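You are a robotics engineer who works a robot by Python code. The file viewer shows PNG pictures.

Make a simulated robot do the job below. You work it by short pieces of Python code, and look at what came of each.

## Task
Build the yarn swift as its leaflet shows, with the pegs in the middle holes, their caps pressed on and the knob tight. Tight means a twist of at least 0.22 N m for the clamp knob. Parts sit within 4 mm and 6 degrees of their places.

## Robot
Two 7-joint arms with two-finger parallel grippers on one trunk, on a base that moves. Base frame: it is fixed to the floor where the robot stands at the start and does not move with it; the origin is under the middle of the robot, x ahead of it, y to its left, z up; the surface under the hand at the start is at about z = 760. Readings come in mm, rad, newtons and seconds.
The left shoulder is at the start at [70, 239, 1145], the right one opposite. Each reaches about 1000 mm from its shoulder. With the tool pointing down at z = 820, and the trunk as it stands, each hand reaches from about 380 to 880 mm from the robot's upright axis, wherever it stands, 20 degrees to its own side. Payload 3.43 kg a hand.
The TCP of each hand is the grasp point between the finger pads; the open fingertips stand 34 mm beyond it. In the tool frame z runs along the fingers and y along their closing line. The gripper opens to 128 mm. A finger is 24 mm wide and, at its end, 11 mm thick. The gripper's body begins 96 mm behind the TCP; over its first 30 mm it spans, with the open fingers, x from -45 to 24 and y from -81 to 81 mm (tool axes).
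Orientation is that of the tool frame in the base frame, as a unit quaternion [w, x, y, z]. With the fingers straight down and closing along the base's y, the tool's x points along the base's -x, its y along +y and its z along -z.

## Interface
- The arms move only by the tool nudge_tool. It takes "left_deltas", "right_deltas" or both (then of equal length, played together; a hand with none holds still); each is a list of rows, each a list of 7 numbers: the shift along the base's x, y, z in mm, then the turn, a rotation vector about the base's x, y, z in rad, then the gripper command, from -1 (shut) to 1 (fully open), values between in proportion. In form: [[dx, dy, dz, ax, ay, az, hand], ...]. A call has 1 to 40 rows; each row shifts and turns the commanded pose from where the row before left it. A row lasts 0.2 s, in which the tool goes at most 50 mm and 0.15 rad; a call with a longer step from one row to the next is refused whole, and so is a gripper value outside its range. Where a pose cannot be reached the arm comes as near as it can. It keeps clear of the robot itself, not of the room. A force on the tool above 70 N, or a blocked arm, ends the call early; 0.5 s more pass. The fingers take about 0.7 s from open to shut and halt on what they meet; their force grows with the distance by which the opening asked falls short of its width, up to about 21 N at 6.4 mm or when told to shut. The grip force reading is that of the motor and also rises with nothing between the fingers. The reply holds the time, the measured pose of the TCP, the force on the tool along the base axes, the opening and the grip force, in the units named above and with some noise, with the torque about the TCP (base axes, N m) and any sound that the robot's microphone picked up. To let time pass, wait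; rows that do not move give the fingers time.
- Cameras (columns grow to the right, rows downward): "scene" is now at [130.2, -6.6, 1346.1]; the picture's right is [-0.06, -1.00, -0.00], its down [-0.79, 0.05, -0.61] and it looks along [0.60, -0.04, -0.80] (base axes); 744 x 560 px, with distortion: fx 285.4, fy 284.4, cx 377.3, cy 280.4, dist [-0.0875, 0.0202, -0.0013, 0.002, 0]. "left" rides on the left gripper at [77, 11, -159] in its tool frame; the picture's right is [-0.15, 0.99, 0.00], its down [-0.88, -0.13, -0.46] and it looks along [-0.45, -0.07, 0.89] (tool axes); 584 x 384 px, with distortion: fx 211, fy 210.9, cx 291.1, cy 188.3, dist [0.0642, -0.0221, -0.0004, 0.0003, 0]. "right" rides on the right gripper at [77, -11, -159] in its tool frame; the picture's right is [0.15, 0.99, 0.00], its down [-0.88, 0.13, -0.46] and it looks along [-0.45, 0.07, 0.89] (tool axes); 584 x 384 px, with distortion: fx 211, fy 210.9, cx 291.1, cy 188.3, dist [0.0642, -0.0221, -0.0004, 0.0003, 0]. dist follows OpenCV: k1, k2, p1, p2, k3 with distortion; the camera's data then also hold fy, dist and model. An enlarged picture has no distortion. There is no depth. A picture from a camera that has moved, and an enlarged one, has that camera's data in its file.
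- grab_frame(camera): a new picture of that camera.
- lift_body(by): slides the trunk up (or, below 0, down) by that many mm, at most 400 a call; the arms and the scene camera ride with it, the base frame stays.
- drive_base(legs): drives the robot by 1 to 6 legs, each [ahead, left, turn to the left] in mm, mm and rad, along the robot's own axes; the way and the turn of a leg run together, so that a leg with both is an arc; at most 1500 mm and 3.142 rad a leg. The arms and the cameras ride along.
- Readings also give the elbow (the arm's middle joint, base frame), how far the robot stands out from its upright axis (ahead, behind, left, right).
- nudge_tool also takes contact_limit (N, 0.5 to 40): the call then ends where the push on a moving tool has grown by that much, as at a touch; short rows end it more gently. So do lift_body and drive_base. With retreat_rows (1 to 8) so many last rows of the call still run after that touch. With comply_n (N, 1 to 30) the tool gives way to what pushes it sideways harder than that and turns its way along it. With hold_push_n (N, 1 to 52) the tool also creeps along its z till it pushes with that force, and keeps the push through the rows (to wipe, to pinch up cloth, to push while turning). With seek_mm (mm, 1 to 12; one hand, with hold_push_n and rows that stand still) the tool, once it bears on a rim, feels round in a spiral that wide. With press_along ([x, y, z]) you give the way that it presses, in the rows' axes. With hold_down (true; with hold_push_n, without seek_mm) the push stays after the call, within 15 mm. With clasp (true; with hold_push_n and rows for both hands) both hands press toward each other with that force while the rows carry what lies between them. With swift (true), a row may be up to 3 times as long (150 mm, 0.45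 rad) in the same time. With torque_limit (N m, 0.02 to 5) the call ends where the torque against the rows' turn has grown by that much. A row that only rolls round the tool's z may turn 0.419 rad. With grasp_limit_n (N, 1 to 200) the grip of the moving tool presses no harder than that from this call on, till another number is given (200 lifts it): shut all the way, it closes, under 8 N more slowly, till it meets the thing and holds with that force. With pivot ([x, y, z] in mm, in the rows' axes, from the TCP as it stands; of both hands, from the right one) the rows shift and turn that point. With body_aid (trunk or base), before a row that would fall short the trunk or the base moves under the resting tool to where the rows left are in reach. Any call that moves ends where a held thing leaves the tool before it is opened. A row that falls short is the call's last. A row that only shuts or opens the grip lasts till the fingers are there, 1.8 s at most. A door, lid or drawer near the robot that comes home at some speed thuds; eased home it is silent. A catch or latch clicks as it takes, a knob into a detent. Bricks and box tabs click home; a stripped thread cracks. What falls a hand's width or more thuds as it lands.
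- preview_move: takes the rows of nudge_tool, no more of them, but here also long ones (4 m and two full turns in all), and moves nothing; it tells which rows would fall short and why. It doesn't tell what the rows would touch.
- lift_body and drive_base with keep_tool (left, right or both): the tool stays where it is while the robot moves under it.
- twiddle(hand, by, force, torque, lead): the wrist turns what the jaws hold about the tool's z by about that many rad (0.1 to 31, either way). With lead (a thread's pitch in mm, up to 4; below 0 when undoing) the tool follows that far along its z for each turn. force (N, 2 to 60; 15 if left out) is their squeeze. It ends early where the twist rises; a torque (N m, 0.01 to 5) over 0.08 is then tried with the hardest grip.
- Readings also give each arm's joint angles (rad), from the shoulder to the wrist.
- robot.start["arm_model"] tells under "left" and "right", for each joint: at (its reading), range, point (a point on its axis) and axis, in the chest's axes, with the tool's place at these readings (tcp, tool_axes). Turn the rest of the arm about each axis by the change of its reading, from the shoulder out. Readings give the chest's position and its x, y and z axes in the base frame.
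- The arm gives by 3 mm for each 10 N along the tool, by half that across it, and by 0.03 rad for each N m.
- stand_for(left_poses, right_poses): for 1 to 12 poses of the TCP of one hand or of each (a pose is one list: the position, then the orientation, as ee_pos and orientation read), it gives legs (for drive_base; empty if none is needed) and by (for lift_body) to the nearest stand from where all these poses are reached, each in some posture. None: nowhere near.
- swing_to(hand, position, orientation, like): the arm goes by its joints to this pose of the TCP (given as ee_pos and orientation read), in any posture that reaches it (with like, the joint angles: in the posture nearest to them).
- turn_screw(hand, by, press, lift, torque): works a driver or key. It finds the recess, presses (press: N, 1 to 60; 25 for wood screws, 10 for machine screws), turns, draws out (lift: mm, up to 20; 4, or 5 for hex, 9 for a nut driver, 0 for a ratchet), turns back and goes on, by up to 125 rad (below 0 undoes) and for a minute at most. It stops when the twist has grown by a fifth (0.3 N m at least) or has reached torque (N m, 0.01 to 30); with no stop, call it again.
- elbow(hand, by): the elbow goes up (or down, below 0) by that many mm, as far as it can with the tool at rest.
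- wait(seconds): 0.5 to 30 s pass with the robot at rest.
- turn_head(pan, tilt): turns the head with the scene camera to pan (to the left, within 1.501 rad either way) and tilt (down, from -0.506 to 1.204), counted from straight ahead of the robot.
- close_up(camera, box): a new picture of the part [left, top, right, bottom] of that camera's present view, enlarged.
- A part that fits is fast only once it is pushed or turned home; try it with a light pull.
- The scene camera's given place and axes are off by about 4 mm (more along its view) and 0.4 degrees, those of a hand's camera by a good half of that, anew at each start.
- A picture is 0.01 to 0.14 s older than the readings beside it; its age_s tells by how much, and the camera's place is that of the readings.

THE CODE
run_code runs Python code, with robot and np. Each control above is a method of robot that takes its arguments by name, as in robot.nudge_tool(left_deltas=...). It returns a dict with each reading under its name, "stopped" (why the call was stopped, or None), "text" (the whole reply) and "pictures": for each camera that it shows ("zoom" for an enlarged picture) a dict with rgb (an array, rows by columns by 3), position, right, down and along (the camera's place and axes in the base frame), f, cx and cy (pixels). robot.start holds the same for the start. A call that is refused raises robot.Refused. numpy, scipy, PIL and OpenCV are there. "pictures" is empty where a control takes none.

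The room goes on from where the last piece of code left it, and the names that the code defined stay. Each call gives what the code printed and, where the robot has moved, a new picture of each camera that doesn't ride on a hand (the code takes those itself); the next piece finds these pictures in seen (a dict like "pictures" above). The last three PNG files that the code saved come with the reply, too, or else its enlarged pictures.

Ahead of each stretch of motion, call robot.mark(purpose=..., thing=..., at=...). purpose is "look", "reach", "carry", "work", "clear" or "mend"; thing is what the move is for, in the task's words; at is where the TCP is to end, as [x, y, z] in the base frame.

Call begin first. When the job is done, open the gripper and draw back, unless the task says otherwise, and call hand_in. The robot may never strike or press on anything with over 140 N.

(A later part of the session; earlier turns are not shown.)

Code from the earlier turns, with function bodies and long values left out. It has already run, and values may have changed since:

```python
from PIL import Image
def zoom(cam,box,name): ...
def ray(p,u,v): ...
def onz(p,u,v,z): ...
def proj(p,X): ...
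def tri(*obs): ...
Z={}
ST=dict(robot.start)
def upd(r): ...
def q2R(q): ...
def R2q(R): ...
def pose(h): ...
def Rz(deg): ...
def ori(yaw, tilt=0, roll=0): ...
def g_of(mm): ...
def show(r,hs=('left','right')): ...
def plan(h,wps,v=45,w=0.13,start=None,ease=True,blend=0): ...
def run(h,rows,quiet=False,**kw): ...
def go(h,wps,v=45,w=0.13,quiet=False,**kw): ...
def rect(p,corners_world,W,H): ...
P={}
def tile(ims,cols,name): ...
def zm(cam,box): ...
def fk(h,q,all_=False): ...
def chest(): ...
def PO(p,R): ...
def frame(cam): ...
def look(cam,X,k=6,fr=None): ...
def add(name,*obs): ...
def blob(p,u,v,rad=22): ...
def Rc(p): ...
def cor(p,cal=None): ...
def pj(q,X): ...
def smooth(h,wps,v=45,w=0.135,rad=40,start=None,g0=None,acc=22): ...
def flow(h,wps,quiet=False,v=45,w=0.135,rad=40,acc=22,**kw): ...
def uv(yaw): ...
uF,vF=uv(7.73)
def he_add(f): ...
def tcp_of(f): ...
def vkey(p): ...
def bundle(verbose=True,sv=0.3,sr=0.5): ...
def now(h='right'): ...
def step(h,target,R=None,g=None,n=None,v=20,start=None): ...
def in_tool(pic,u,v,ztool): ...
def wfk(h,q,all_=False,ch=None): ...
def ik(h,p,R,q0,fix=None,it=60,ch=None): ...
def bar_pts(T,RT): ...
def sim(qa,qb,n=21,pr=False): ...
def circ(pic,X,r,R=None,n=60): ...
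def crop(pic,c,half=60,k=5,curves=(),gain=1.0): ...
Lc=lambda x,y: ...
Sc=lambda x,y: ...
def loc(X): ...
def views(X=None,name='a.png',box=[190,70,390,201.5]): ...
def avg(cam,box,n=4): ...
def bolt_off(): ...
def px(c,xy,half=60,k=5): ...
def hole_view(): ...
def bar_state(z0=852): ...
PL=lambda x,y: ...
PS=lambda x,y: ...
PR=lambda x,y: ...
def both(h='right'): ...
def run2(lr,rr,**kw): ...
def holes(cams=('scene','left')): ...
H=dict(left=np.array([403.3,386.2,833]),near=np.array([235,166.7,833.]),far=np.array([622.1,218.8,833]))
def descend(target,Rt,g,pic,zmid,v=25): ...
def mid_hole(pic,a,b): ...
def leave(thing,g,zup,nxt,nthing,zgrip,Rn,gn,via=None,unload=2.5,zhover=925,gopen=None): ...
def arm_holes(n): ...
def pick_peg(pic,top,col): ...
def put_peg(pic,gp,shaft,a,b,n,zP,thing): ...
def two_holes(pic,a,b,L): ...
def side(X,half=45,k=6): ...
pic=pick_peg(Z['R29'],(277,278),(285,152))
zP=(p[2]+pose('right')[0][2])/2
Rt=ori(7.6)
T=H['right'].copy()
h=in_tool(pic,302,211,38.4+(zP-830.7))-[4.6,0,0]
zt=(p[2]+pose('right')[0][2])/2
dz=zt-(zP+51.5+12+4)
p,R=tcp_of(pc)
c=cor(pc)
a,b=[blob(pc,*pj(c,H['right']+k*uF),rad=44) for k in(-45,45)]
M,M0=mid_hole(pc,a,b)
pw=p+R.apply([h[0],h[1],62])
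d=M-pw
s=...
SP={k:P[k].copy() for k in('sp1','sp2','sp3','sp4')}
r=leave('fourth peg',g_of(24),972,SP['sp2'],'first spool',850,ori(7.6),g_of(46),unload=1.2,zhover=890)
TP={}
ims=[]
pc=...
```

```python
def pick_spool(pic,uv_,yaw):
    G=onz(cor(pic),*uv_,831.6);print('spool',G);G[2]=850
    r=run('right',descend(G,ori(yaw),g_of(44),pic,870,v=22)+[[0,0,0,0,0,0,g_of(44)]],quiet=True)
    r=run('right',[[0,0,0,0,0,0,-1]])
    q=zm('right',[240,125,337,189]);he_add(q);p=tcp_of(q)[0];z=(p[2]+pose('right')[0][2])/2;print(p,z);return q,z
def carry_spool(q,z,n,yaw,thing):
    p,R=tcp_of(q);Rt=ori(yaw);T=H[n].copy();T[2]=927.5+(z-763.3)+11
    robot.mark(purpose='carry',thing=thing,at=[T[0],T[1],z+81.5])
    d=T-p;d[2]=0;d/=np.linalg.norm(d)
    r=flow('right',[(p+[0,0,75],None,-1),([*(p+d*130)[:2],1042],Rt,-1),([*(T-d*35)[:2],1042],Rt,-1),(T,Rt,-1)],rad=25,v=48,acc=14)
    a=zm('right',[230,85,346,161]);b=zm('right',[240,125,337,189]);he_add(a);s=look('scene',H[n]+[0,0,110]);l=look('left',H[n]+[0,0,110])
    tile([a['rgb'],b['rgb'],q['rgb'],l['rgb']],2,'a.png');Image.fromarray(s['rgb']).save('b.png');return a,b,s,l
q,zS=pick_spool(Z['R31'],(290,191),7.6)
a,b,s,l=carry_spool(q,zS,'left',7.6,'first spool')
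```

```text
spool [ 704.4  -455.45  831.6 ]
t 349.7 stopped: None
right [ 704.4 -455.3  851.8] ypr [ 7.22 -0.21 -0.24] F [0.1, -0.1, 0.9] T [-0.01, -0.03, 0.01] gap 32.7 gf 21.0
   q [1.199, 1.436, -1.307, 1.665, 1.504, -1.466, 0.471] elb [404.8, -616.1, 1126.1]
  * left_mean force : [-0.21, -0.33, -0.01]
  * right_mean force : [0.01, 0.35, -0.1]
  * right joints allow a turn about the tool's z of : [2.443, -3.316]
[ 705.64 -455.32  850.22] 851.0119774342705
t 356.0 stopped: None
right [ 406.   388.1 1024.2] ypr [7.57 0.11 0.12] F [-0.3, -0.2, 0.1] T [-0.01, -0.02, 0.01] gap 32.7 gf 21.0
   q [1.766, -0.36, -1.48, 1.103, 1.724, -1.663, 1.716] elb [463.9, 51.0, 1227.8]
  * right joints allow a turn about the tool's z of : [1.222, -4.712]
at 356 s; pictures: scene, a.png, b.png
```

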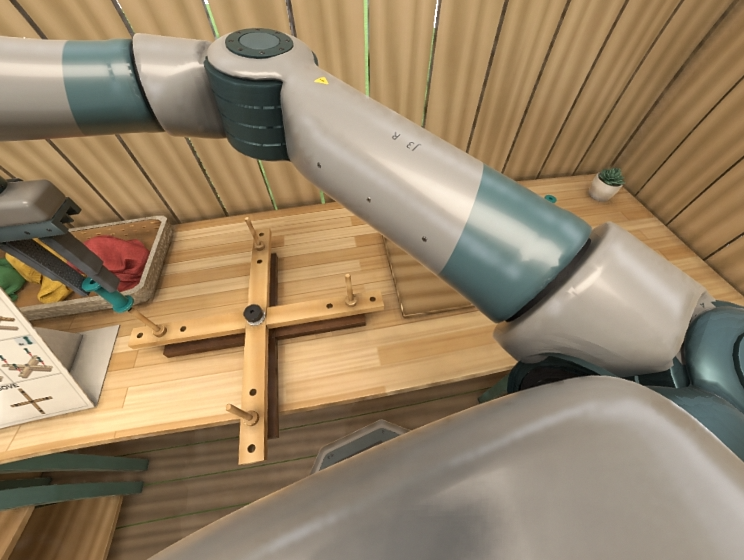

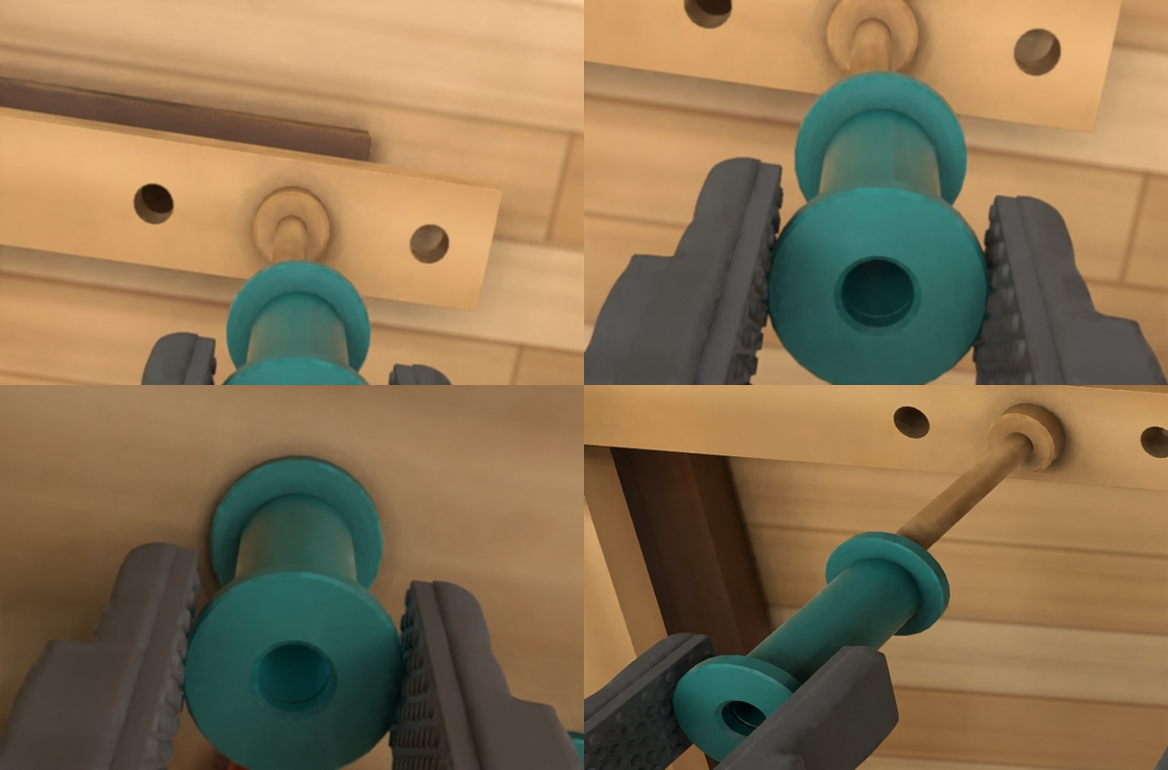

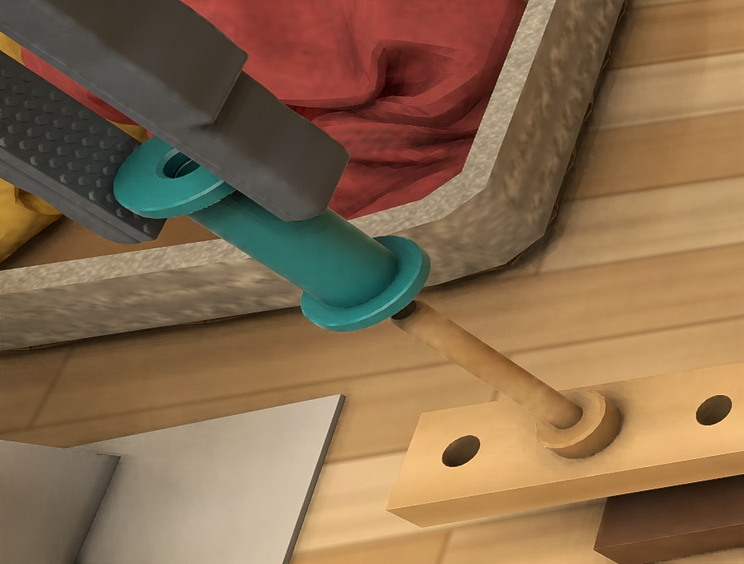

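```python
fr,p,R=now('right'); print(p,R)
```

```text
[ 404.77  388.64 1024.66] Rotation.from_matrix(array([[-0.99, -0.13, -0.  ],
                            [-0.13,  0.99,  0.  ],
                            [ 0.  ,  0.  , -1.  ]]))
at 356 s; pictures: none, as the robot has not moved
```

```python
a=zm('right',[230,85,346,161]);b=zm('right',[240,125,337,189]);he_add(a);s=look('scene',H['left']+[0,0,110]);l=look('left',H['left']+[0,0,110])
tile([a['rgb'],b['rgb'],q['rgb'],l['rgb']],2,'a.png');Image.fromarray(s['rgb']).save('b.png')
print(tcp_of(a)[0],tcp_of(b)[0])
print(mid_hole(a,(153.5,204),(429.5,243.5)))
print(onz(cor(a),291,226,845))
p,R=tcp_of(b)
for uv,zt in (((295,292),19.4),((297,155),87.7),((297,155),85)):
    t=in_tool(b,*uv,zt);print(t,p+R.apply(t))
```

```text
[ 404.79  388.64 1024.65] [ 404.79  388.64 1024.65]
(array([401.99, 385.08, 832.15]), array([401.83, 385.04, 833.  ]))
[400.21 384.18 845.  ]
[-0.63 -0.12 19.4 ] [ 405.34  388.67 1005.25]
[-0.29 -0.51 87.7 ] [404.76 388.45 936.95]
[ 0.53 -0.6  85.  ] [403.97 388.24 939.65]
at 356 s; pictures: a.png, b.png
```

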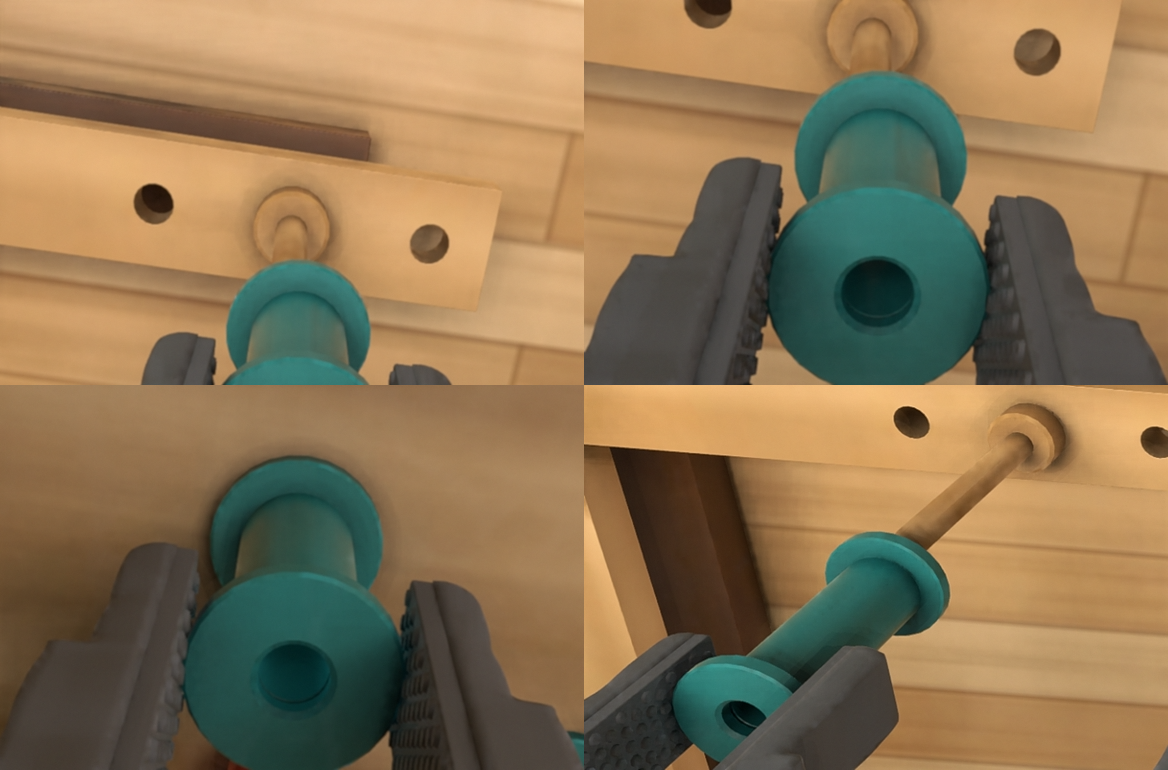

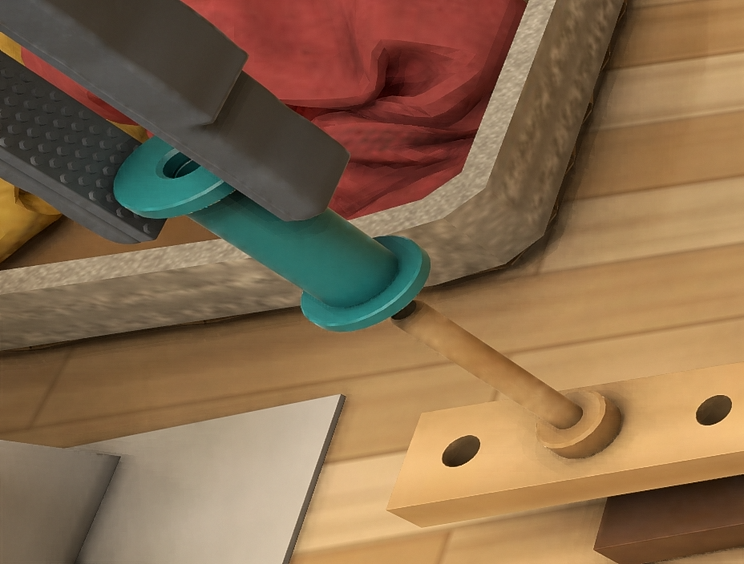

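```python
cs=cor(s);cl=cor(l)
X=np.array([402.0,385.1,927.5])
def ring(c,X,r,n=40): return [pj(c,np.array(X)+r*np.array([np.cos(t),np.sin(t),0])) for t in np.linspace(0,2*np.pi,n)]
Sb=np.array([404.76,388.45,937.0])
ims=[]
for pc,c in ((s,cs),(l,cl)):
    ims.append(crop(pc,pj(c,X),half=90,k=4,curves=[(ring(c,X,4.75),(255,0,0)),(ring(c,Sb,16.5,80),(255,255,0)),(ring(c,[402,385.1,870],4.75),(255,0,0))],gain=1.3))
tile(ims,2,'a.png')
```

```text
at 356 s; pictures: a.png
```

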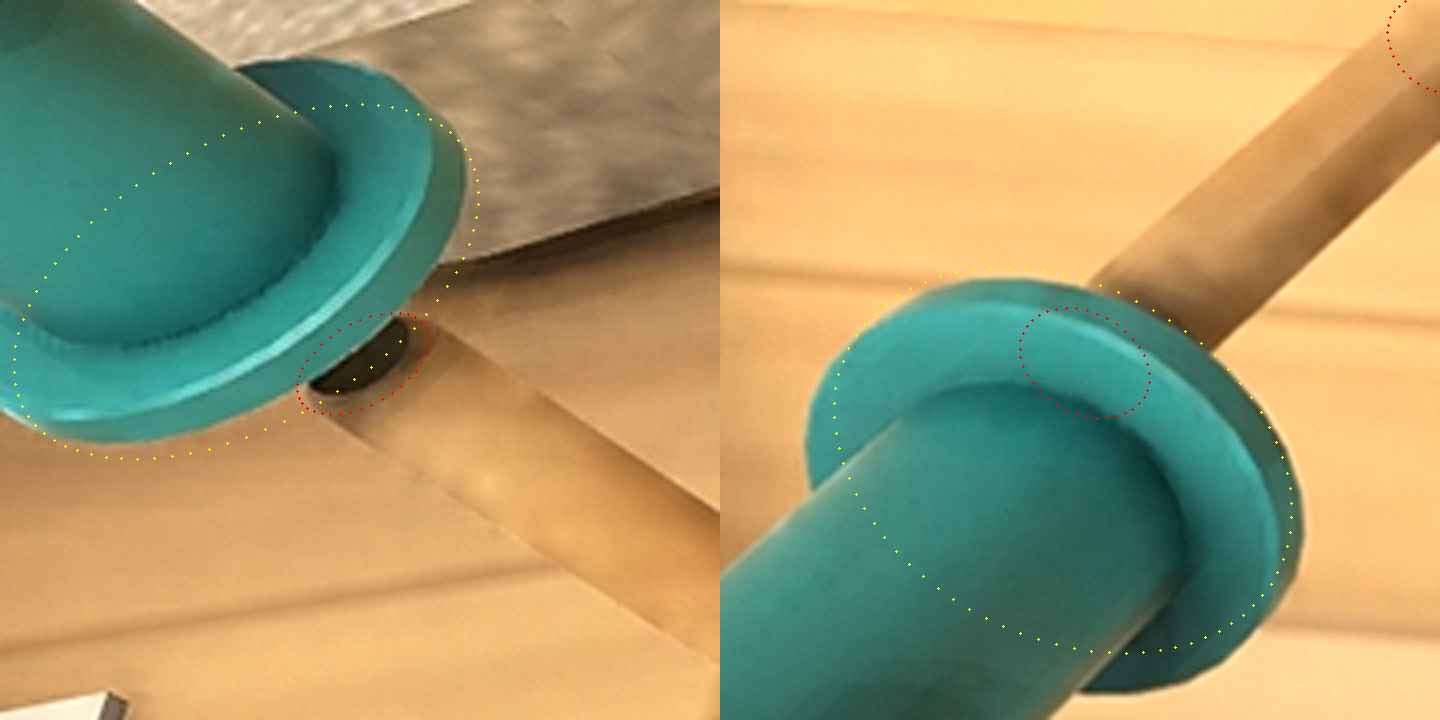

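```python
robot.mark(purpose='carry',thing='spool',at=[402.3,385.6,932.5])
rows=[[-1.3,-1.6,-1.5,0,0,0,-1],[-1.2,-1.5,-2,0,0,0,-1],[0,0,-3,0,0,0,-1],[0,0,-3,0,0,0,-1],[0,0,-3,0,0,0,-1],[0,0,-4,0,0,0,-1]]+[[0,0,-5,0,0,0,-1]]*15+[[0,0,-2,0,0,0,-1]]
print(np.sum(rows,0))
r=run('right',rows,contact_limit=6)
a=zm('right',[230,85,346,161]);b=zm('right',[240,125,337,189]);s=look('scene',H['left']+[0,0,50]);l=look('left',H['left']+[0,0,50])
tile([a['rgb'],b['rgb'],q['rgb'],l['rgb']],2,'a.png');Image.fromarray(s['rgb']).save('b.png')
```

```text
[ -2.5  -3.1 -93.5   0.    0.    0.  -22. ]
t 360.9 stopped: None
right [402.6 383.3 931.8] ypr [ 7.57 -0.01  0.11] F [-0.3, 0.4, 1.3] T [0.04, -0.09, 0.04] gap 32.7 gf 21.3
   q [1.642, -0.34, -1.583, 1.185, 1.644, -1.555, 1.763] elb [477.3, 48.7, 1169.5]
  * right joints allow a turn about the tool's z of : [1.222, -4.712]
at 361 s; pictures: scene, a.png, b.png
```

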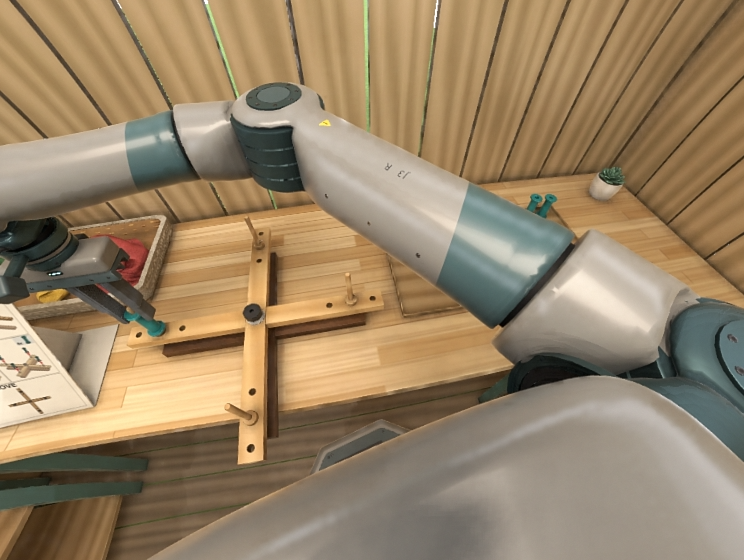

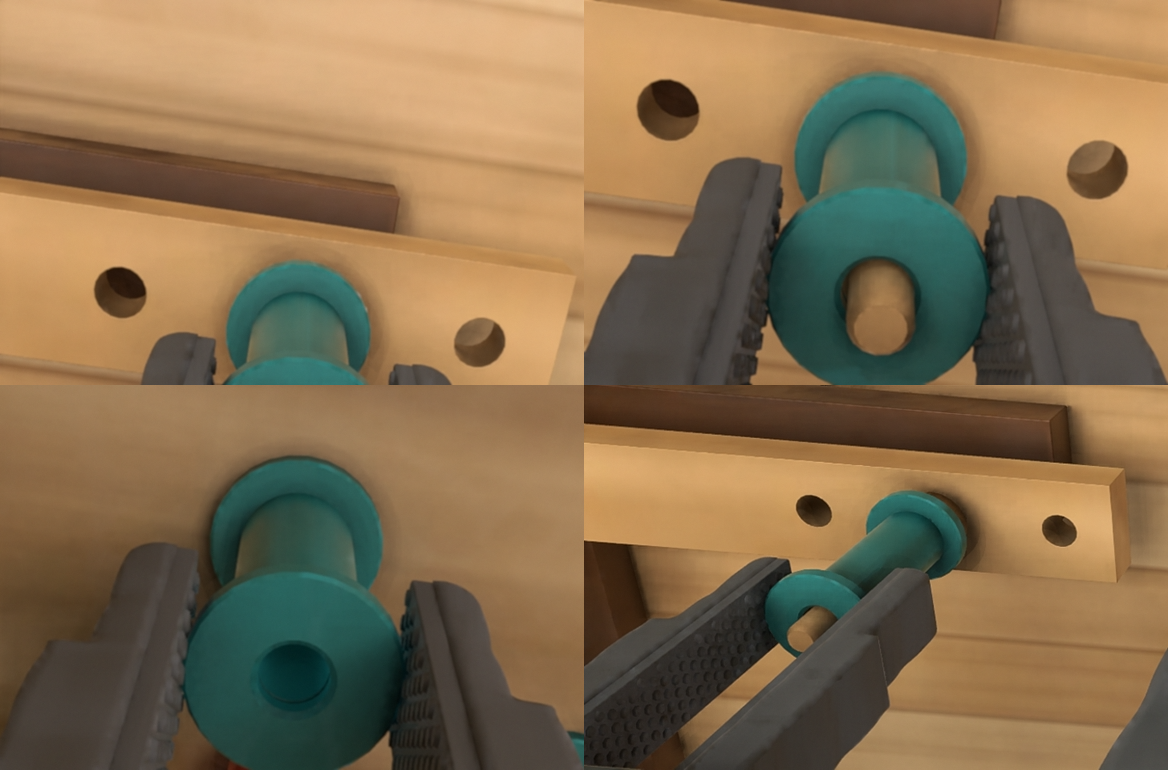

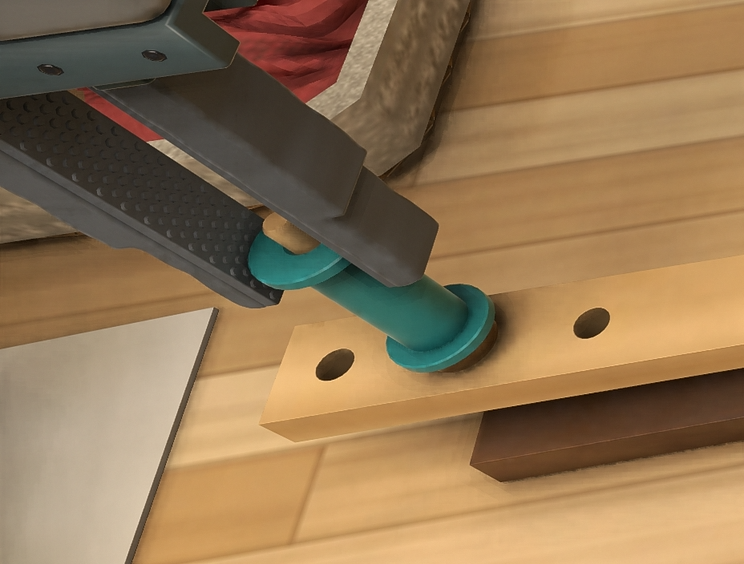

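```python
print(SP)
r=leave('spool',g_of(46),975,[748.3,-384.1],'spool',850,ori(7.6),g_of(44),unload=0.5,zhover=890)
pic=zm('right',[240,125,337,189]);he_add(pic);w=zm('right',[190,70,390,201.5]);s=look('scene',H['left']+[0,0,50])
print(tcp_of(pic)[0], pj(cor(pic),[748.3,-384.1,831.6]))
tile([pic['rgb'],w['rgb']],2,'a.png');Image.fromarray(s['rgb']).save('b.png')
```

```text
{'sp1': array([ 748.34, -384.09,  831.34]), 'sp2': array([ 705.74, -452.64,  832.36]), 'sp3': array([ 772.37, -527.68,  831.17]), 'sp4': array([ 770.23, -572.21,  830.95])}
t 367.6 stopped: None
right [ 749.5 -383.9  887.9] ypr [ 7.68 -0.24  0.1 ] F [0.2, -0.2, -0.2] T [-0.07, -0.03, -0.03] gap 44.8 gf 0.0
   q [1.513, 1.276, -1.548, 1.585, 1.552, -1.531, 0.543] elb [464.8, -573.3, 1136.5]
  * right joints allow a turn about the tool's z of : [2.443, -3.491]
[ 749.9  -383.66  886.89] [298.08 198.53]
at 368 s; pictures: scene, a.png, b.png
```

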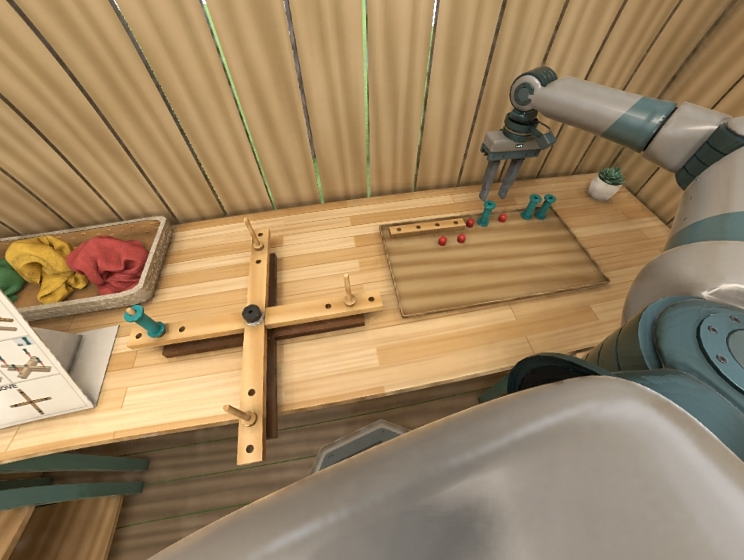

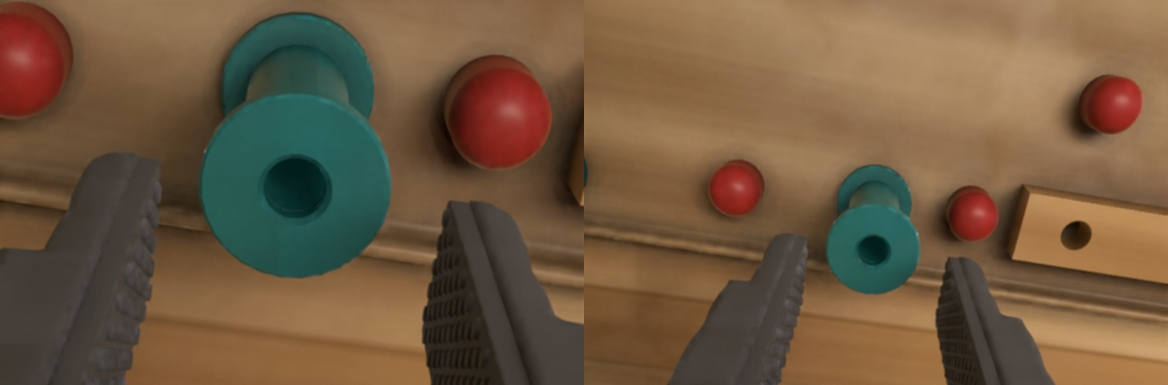

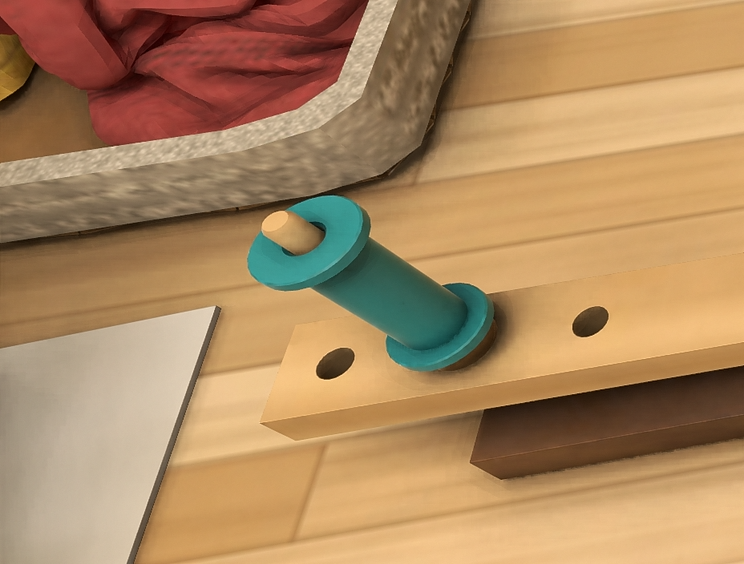

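```python
wc1=w;pc1=pic;sc1=look('scene',[730,-370,780],k=5)
q,zS=pick_spool(pic,(296,186),7.6)
tile([q['rgb'],sc1['rgb']],2,'a.png')
```

```text
spool [ 746.2  -385.08  831.6 ]
t 369.7 stopped: None
right [ 744.6 -385.2  852.4] ypr [7.8 0.  0. ] F [-0.1, 0.4, -0.3] T [-0.02, 0.04, -0.02] gap 33.0 gf 20.6
   q [1.457, 1.276, -1.578, 1.587, 1.536, -1.452, 0.546] elb [463.9, -572.0, 1129.7]
  * left_mean force : [0.07, -0.07, 0.1]
  * right_mean force : [-0.19, -0.27, 0.18]
  * right joints allow a turn about the tool's z of : [2.443, -3.491]
[ 746.37 -385.26  852.04] 852.2216437250127
at 370 s; pictures: scene, a.png
```

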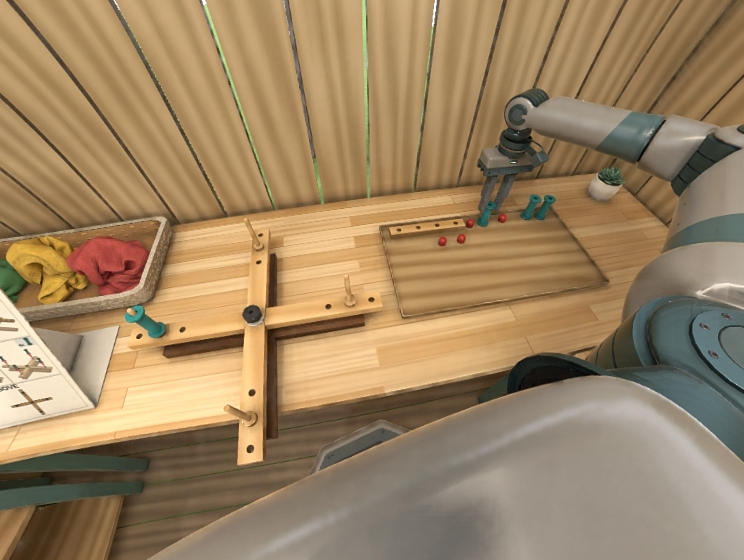

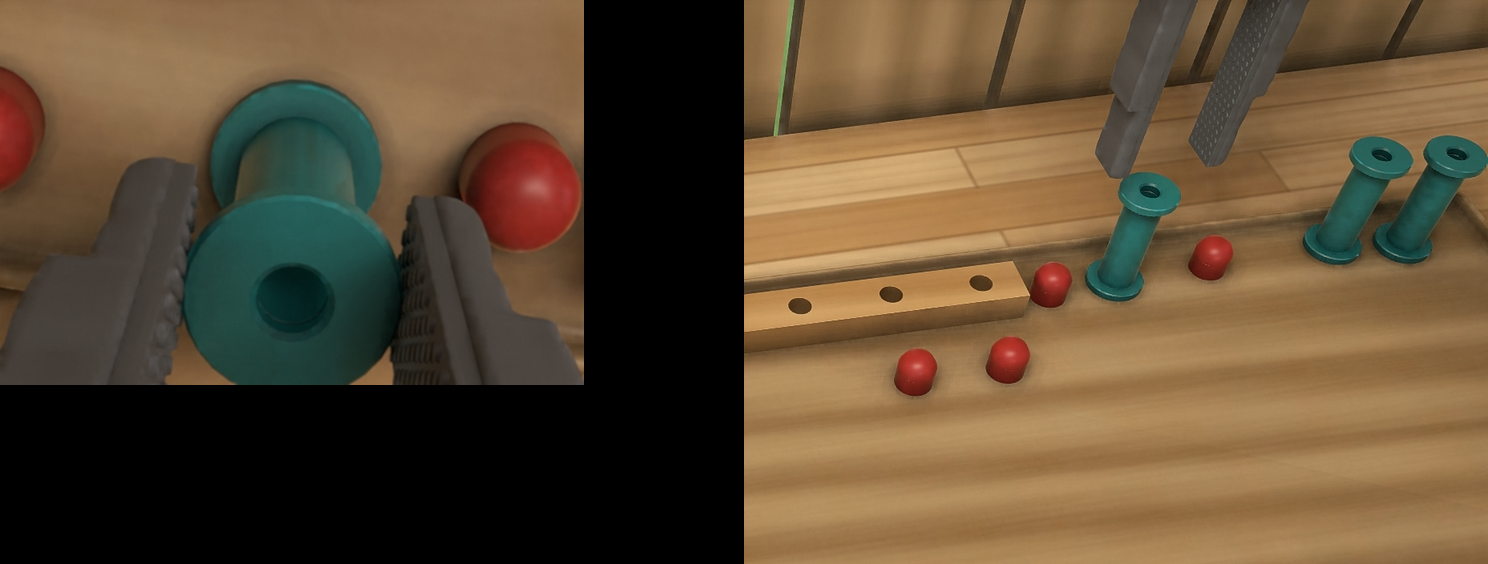

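```python
def trylook(cam,X,k=6):
    try: return look(cam,X,k=k)
    except Exception as e:
        print('no look',cam,str(e)[:60]);return None
def carry_spool(q,z,n,yaw,thing,via=None):
    p,R=tcp_of(q);Rt=ori(yaw);T=H[n].copy();T[2]=927.5+(z-763.3)+11
    robot.mark(purpose='carry',thing=thing,at=[T[0],T[1],z+81.5])
    d=T-p;d[2]=0;d/=np.linalg.norm(d)
    r=flow('right',[(p+[0,0,75],None,-1),([*(p+d*130)[:2],1042],Rt,-1),([*(T-d*35)[:2],1042],Rt,-1),(T,Rt,-1)],rad=25,v=48,acc=14)
    a=zm('right',[230,85,346,161]);b=zm('right',[240,125,337,189]);he_add(a);s=trylook('scene',H[n]+[0,0,110]);l=trylook('left',H[n]+[0,0,110])
    tile([a['rgb'],b['rgb'],q['rgb']]+([l['rgb']] if l else []),2,'a.png');Image.fromarray(s['rgb']).save('b.png');return a,b,s,l
a,b,s,l=carry_spool(q,zS,'right',7.6,'spool')
print(tcp_of(a)[0])
```

```text
t 373.9 stopped: None
right [ 455.1   -0.5 1024.6] ypr [ 7.22  0.01 -0.11] F [0.6, -0.5, 0.2] T [-0.03, 0.0, 0.01] gap 33.0 gf 20.8
   q [1.82, 0.569, -1.48, 2.265, 1.874, -1.606, 1.955] elb [585.6, -310.5, 1241.8]
  * right joints allow a turn about the tool's z of : [1.047, -5.061]
[ 454.14   -0.72 1026.03]
at 374 s; pictures: scene, a.png, b.png
```

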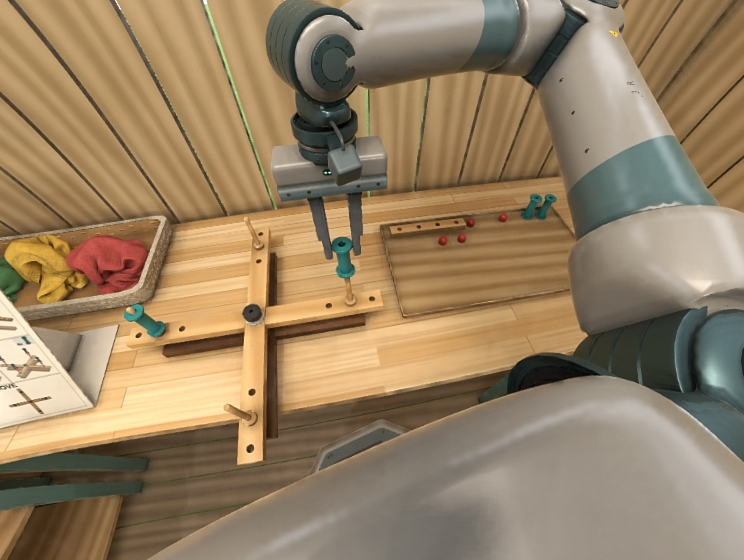

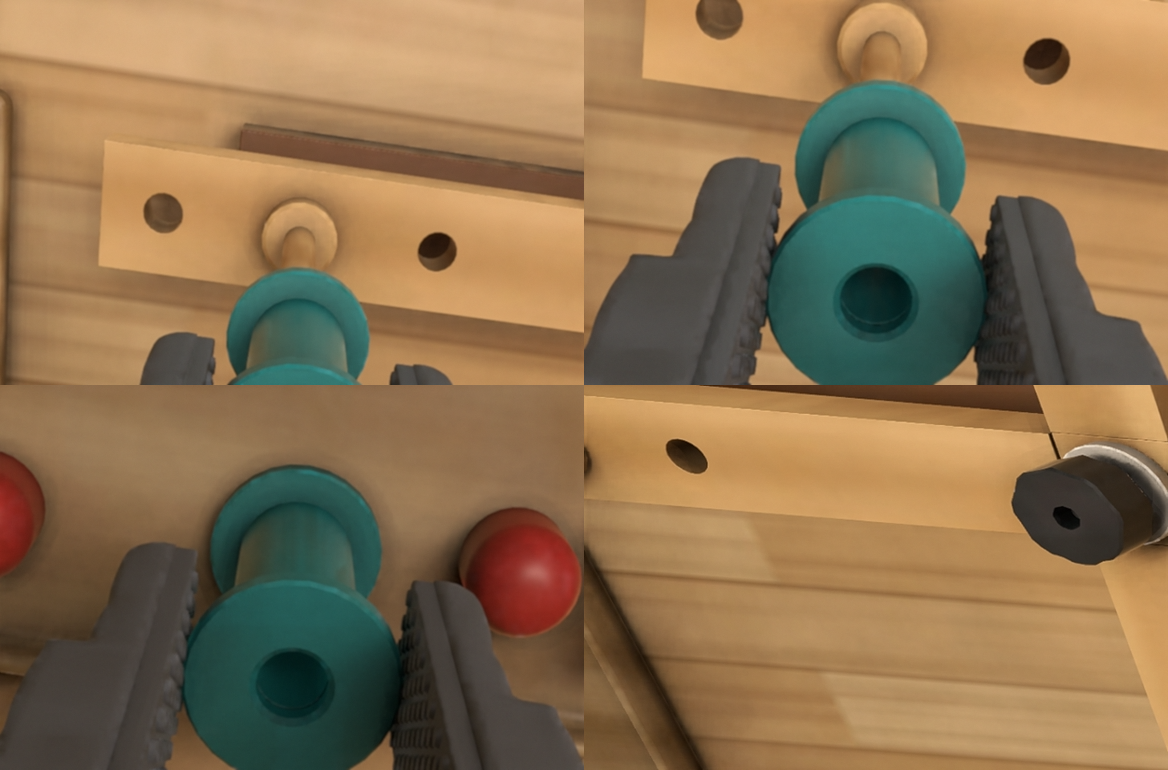

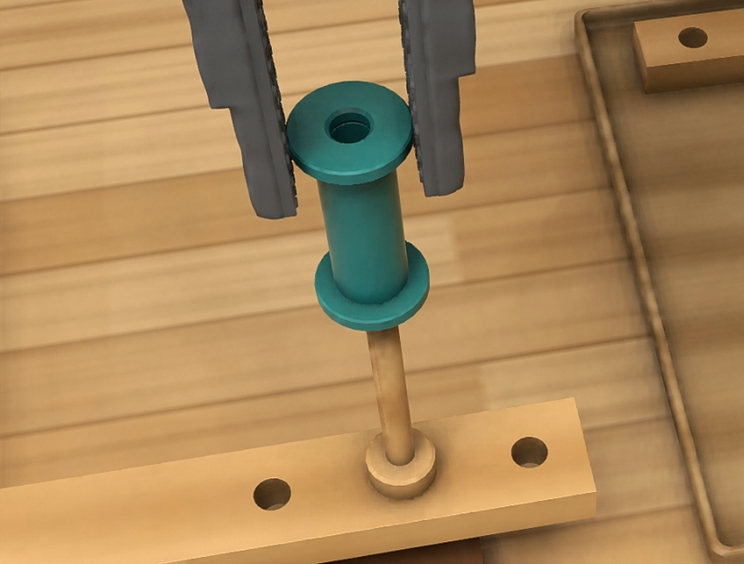

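```python
def spool_off(a,b,h1,h2,top,bot,z):
    m=mid_hole(a,h1,h2);print('mid',m)
    p,R=tcp_of(b);pa,Ra=tcp_of(a);print(pa,p)
    t1=in_tool(b,*top,z-831.6);t2=in_tool(b,*bot,z-765.);print(t1,t2)
    S=pa+Ra.apply(t2);print('spool bottom',S,'top',pa+Ra.apply(t1));print('offset',m[0]-S,m[1]-S);return (m[0]+m[1])/2-S
off=spool_off(a,b,(163,213),(437.5,251.5),(293,301),(296,165),zS)
```

```text
mid (array([454.35,  -1.82, 832.9 ]), array([454.33,  -1.83, 833.  ]))
[ 454.14   -0.72 1026.03] [ 454.14   -0.72 1026.03]
[-2.68 -0.15 20.62] [-2.22 -0.44 87.22]
spool bottom [456.48  -1.04 938.81] top [ 456.84   -0.57 1005.41]
offset [  -2.13   -0.78 -105.91] [  -2.15   -0.79 -105.81]
at 374 s; pictures: none, as the robot has not moved
```

```python
def lower_spool(n,off,z0,z,lim=6):
    robot.mark(purpose='carry',thing='spool',at=[H[n][0],H[n][1],z+81])
    D=z0-(z+80.8)
    rows=[[off[0]/2,off[1]/2,-1.5,0,0,0,-1],[off[0]/2,off[1]/2,-2,0,0,0,-1]]+[[0,0,-3,0,0,0,-1]]*3+[[0,0,-4,0,0,0,-1]]
    rest=D-16.5-2;k=int(np.ceil(rest/5));rows+=[[0,0,-rest/k,0,0,0,-1]]*k+[[0,0,-2,0,0,0,-1]]
    r=run('right',rows,contact_limit=lim)
    a=zm('right',[230,85,346,161]);b=zm('right',[240,125,337,189]);s=trylook('scene',H[n]+[0,0,50])
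    tile([a['rgb'],b['rgb']],2,'a.png');Image.fromarray(s['rgb']).save('b.png');return r,a,b,s
r,a,b,s=lower_spool('right',off,1025.5,zS)
```

```text
t 378.8 stopped: None
right [453.1  -1.8 933.7] ypr [7.22 0.   0.  ] F [-0.1, 0.3, -0.1] T [0.01, 0.0, 0.02] gap 33.0 gf 20.8
   q [1.665, 0.571, -1.59, 2.325, 1.648, -1.539, 1.995] elb [596.8, -309.0, 1179.4]
  * right joints allow a turn about the tool's z of : [1.047, -4.887]
at 379 s; pictures: scene, a.png, b.png
```

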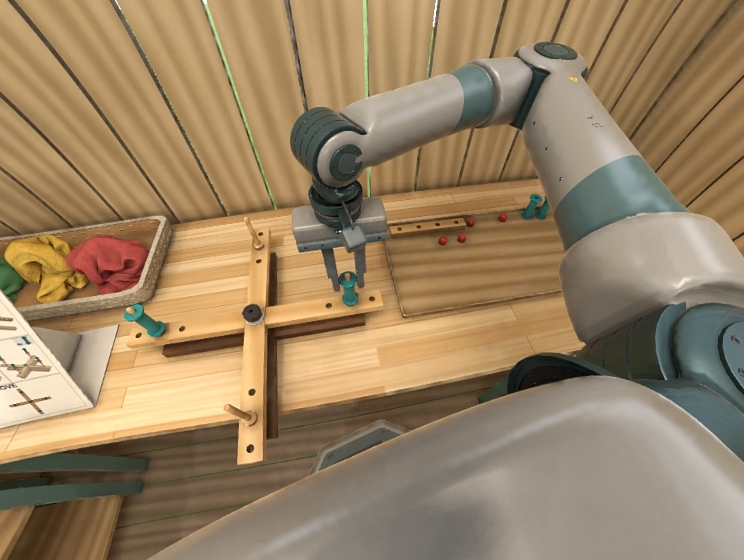

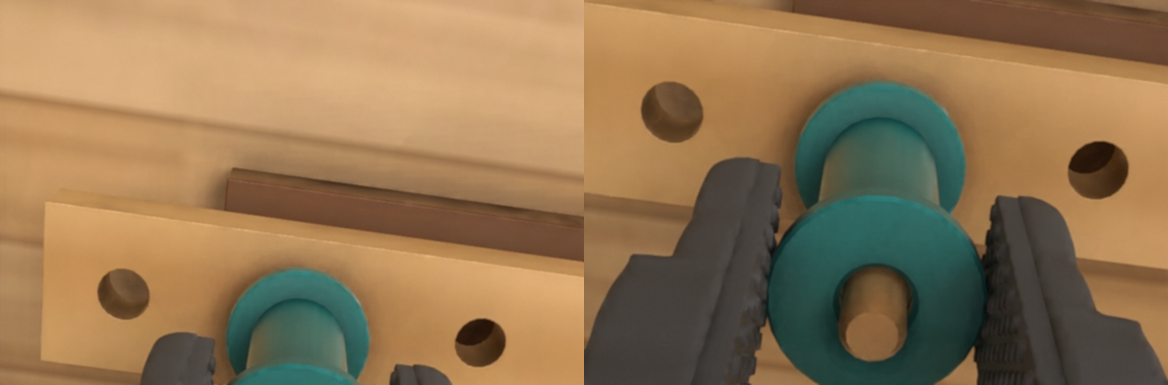

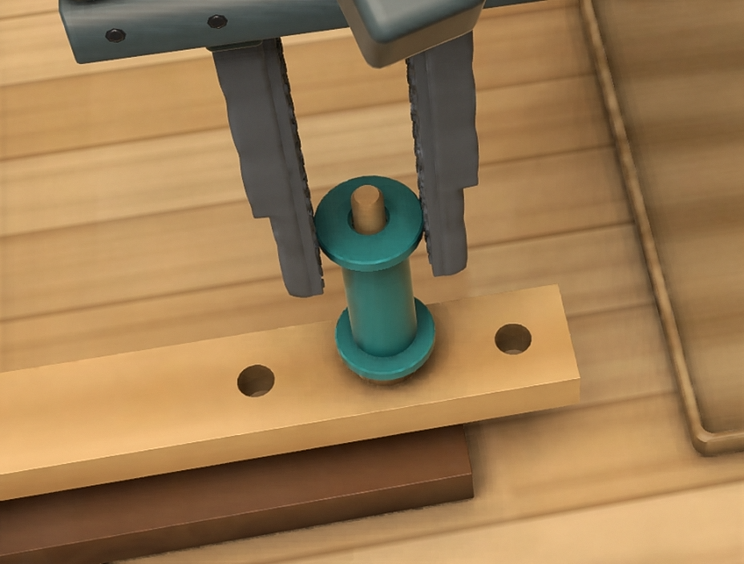

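```python
r=leave('spool',g_of(46),975,[771.5,-528.2],'spool',850,ori(97.6),g_of(44),unload=-0.8,zhover=890)
pic=zm('right',[240,125,337,189]);he_add(pic);w=zm('right',[190,70,390,201.5]);s=look('scene',H['right']+[0,0,50])
print(tcp_of(pic)[0], pj(cor(pic),[772.4,-527.7,831.6]))
tile([pic['rgb'],w['rgb']],2,'a.png');Image.fromarray(s['rgb']).save('b.png')
```

```text
t 384.5 stopped: None
right [ 773.6 -529.2  890.1] ypr [97.7   0.15  0.17] F [0.3, 0.1, 0.1] T [-0.02, 0.0, 0.02] gap 44.9 gf 0.0
   q [1.511, 1.349, -1.546, 1.26, 1.569, -1.536, -1.422] elb [441.1, -595.9, 1138.7]
  * right joints allow a turn about the tool's z of : [4.363, -1.571]
[ 775.04 -528.83  888.74] [310.15 214.29]
at 384 s; pictures: scene, a.png, b.png
```

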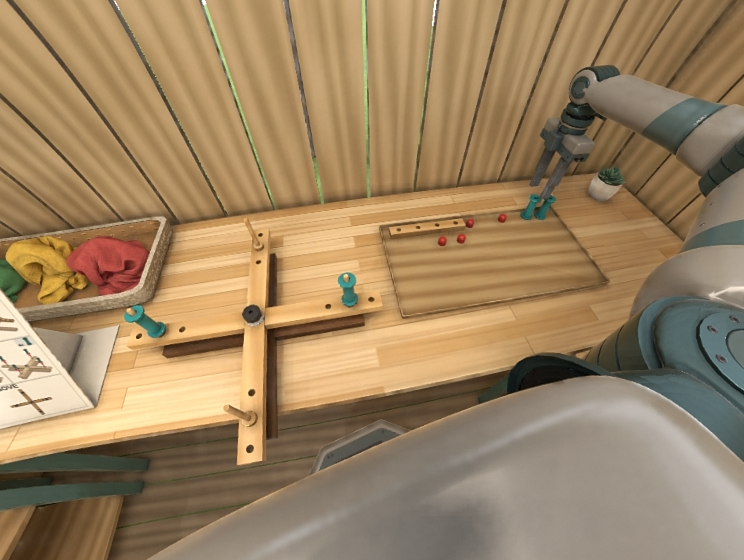

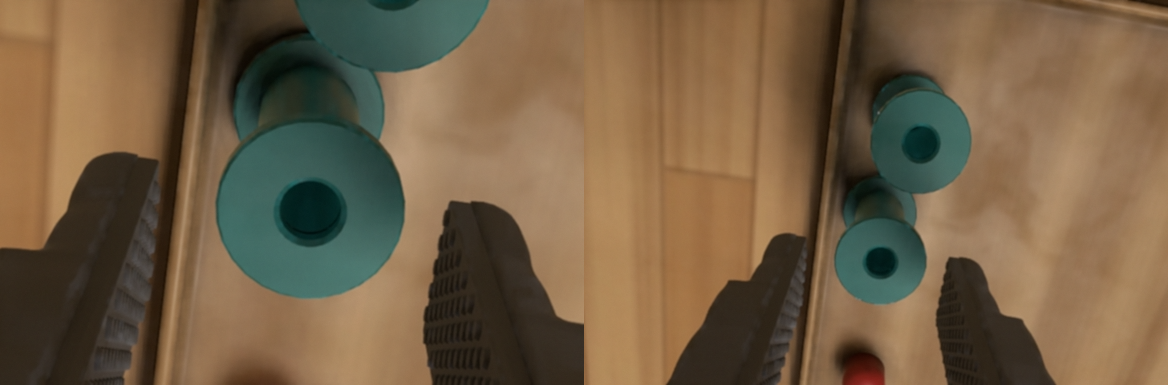

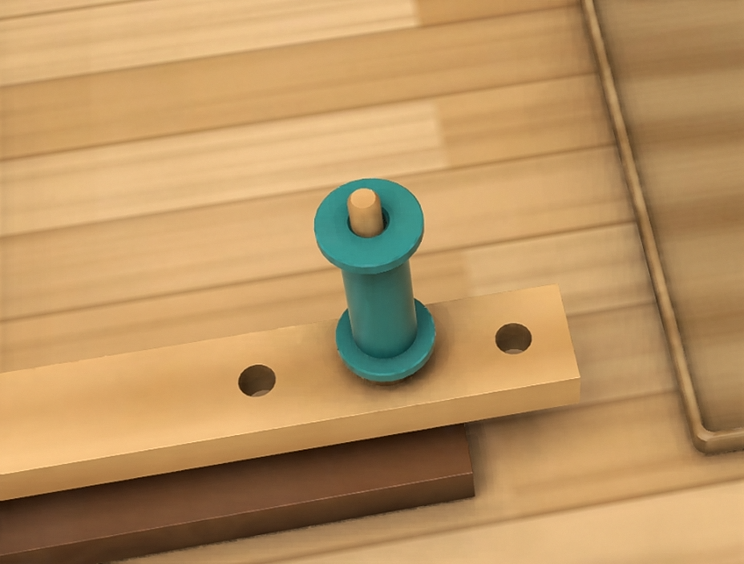

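```python
w4=w;print('sp4',onz(cor(w4),921-584,144,831.6))
q,zS=pick_spool(pic,(310.5,211),97.6)
assert 30<ST['right_gripper_opening']<35 if 'right_gripper_opening' in ST else True
a,b,s,l=carry_spool(q,zS,'near',97.6,'spool')
print(tcp_of(a)[0])
```

```text
sp4 [ 770.91 -571.71  831.6 ]
spool [ 772.51 -528.31  831.6 ]
t 386.5 stopped: None
right [ 769.5 -527.9  850.2] ypr [97.7  -0.01  0.16] F [0.5, -0.5, 0.8] T [0.0, 0.0, 0.01] gap 32.6 gf 21.0
   q [1.433, 1.349, -1.559, 1.271, 1.578, -1.445, -1.414] elb [437.9, -591.8, 1127.7]
  * left_mean force : [0.04, 0.38, 0.19]
  * right_mean force : [0.25, -0.16, 0.16]
  * right joints allow a turn about the tool's z of : [4.363, -1.571]
[ 770.54 -526.5   850.81] 850.5033528914881
t 392.5 stopped: None
right [ 235.   164.6 1026.3] ypr [97.7  0.   0. ] F [0.1, 0.1, 0.2] T [-0.02, 0.0, 0.01] gap 32.6 gf 21.0
   q [1.943, -0.124, -1.468, 2.131, 1.909, -1.422, 0.913] elb [506.4, -35.6, 1303.6]
  * right joints allow a turn about the tool's z of : [2.967, -4.014]
[ 236.14  163.16 1025.7 ]
at 392 s; pictures: scene, a.png, b.png
```

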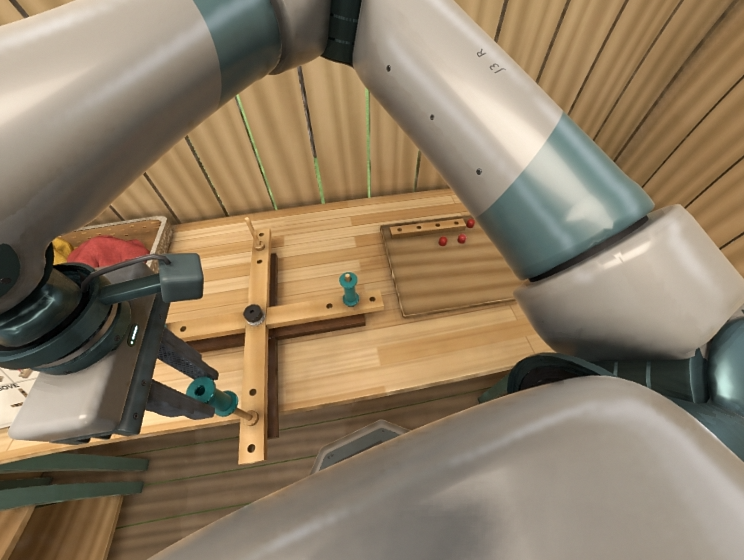

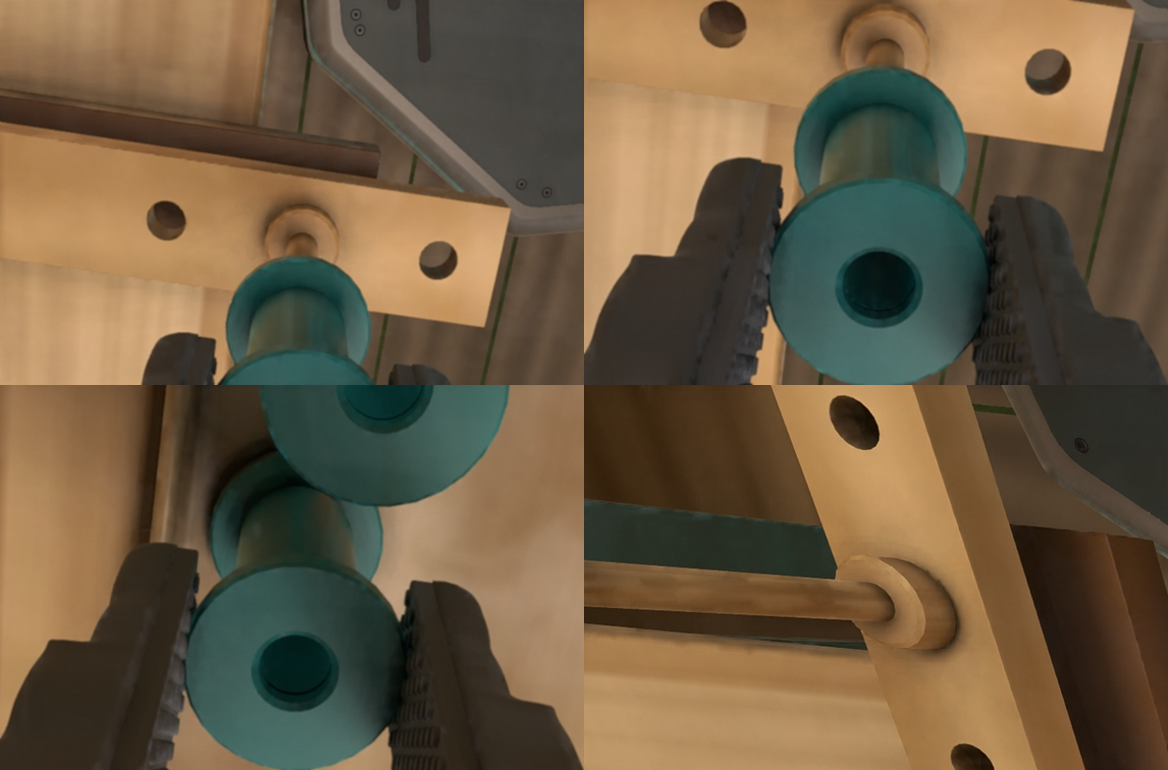

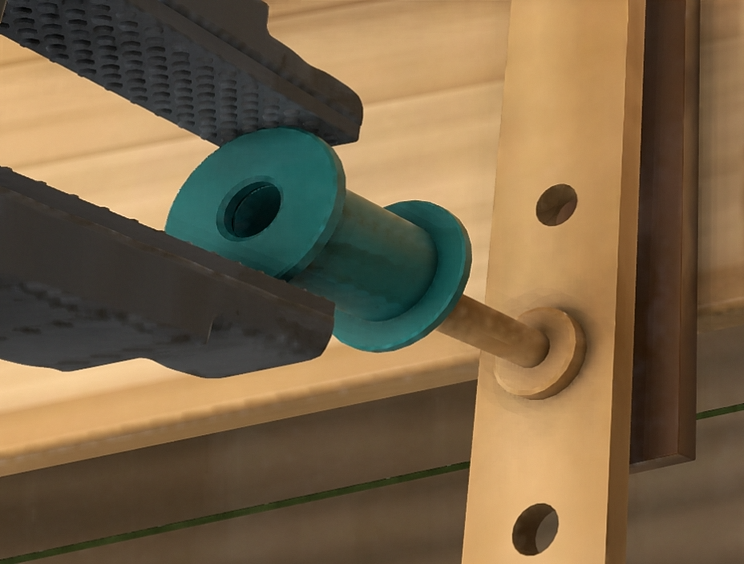

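```python
off=spool_off(a,b,(166.5,220.5),(438,260.5),(296,287),(297,151),zS)
```

```text
mid (array([235.47, 166.29, 830.32]), array([235.62, 165.72, 833.  ]))
[ 236.14  163.16 1025.7 ] [ 236.14  163.16 1025.7 ]
[ 0.4  -0.15 18.9 ] [ 1.17 -0.74 85.5 ]
spool bottom [237.05 162.2  940.2 ] top [ 236.34  162.8  1006.8 ]
offset [  -1.58    4.09 -109.88] [  -1.44    3.52 -107.2 ]
at 392 s; pictures: none, as the robot has not moved
```

```python
r,a,b,s=lower_spool('near',[-1.5,3.7],1026.0,zS-0.5)
```

```text
t 397.7 stopped: None
right [233.4 169.  931.1] ypr [97.7   0.08  0.09] F [0.3, -0.6, 0.5] T [-0.07, 0.07, 0.02] gap 32.6 gf 21.0
   q [1.827, -0.178, -1.663, 2.162, 1.707, -1.318, 0.976] elb [511.0, -8.2, 1245.9]
  * right joints allow a turn about the tool's z of : [2.094, -4.014]
at 398 s; pictures: scene, a.png, b.png
```

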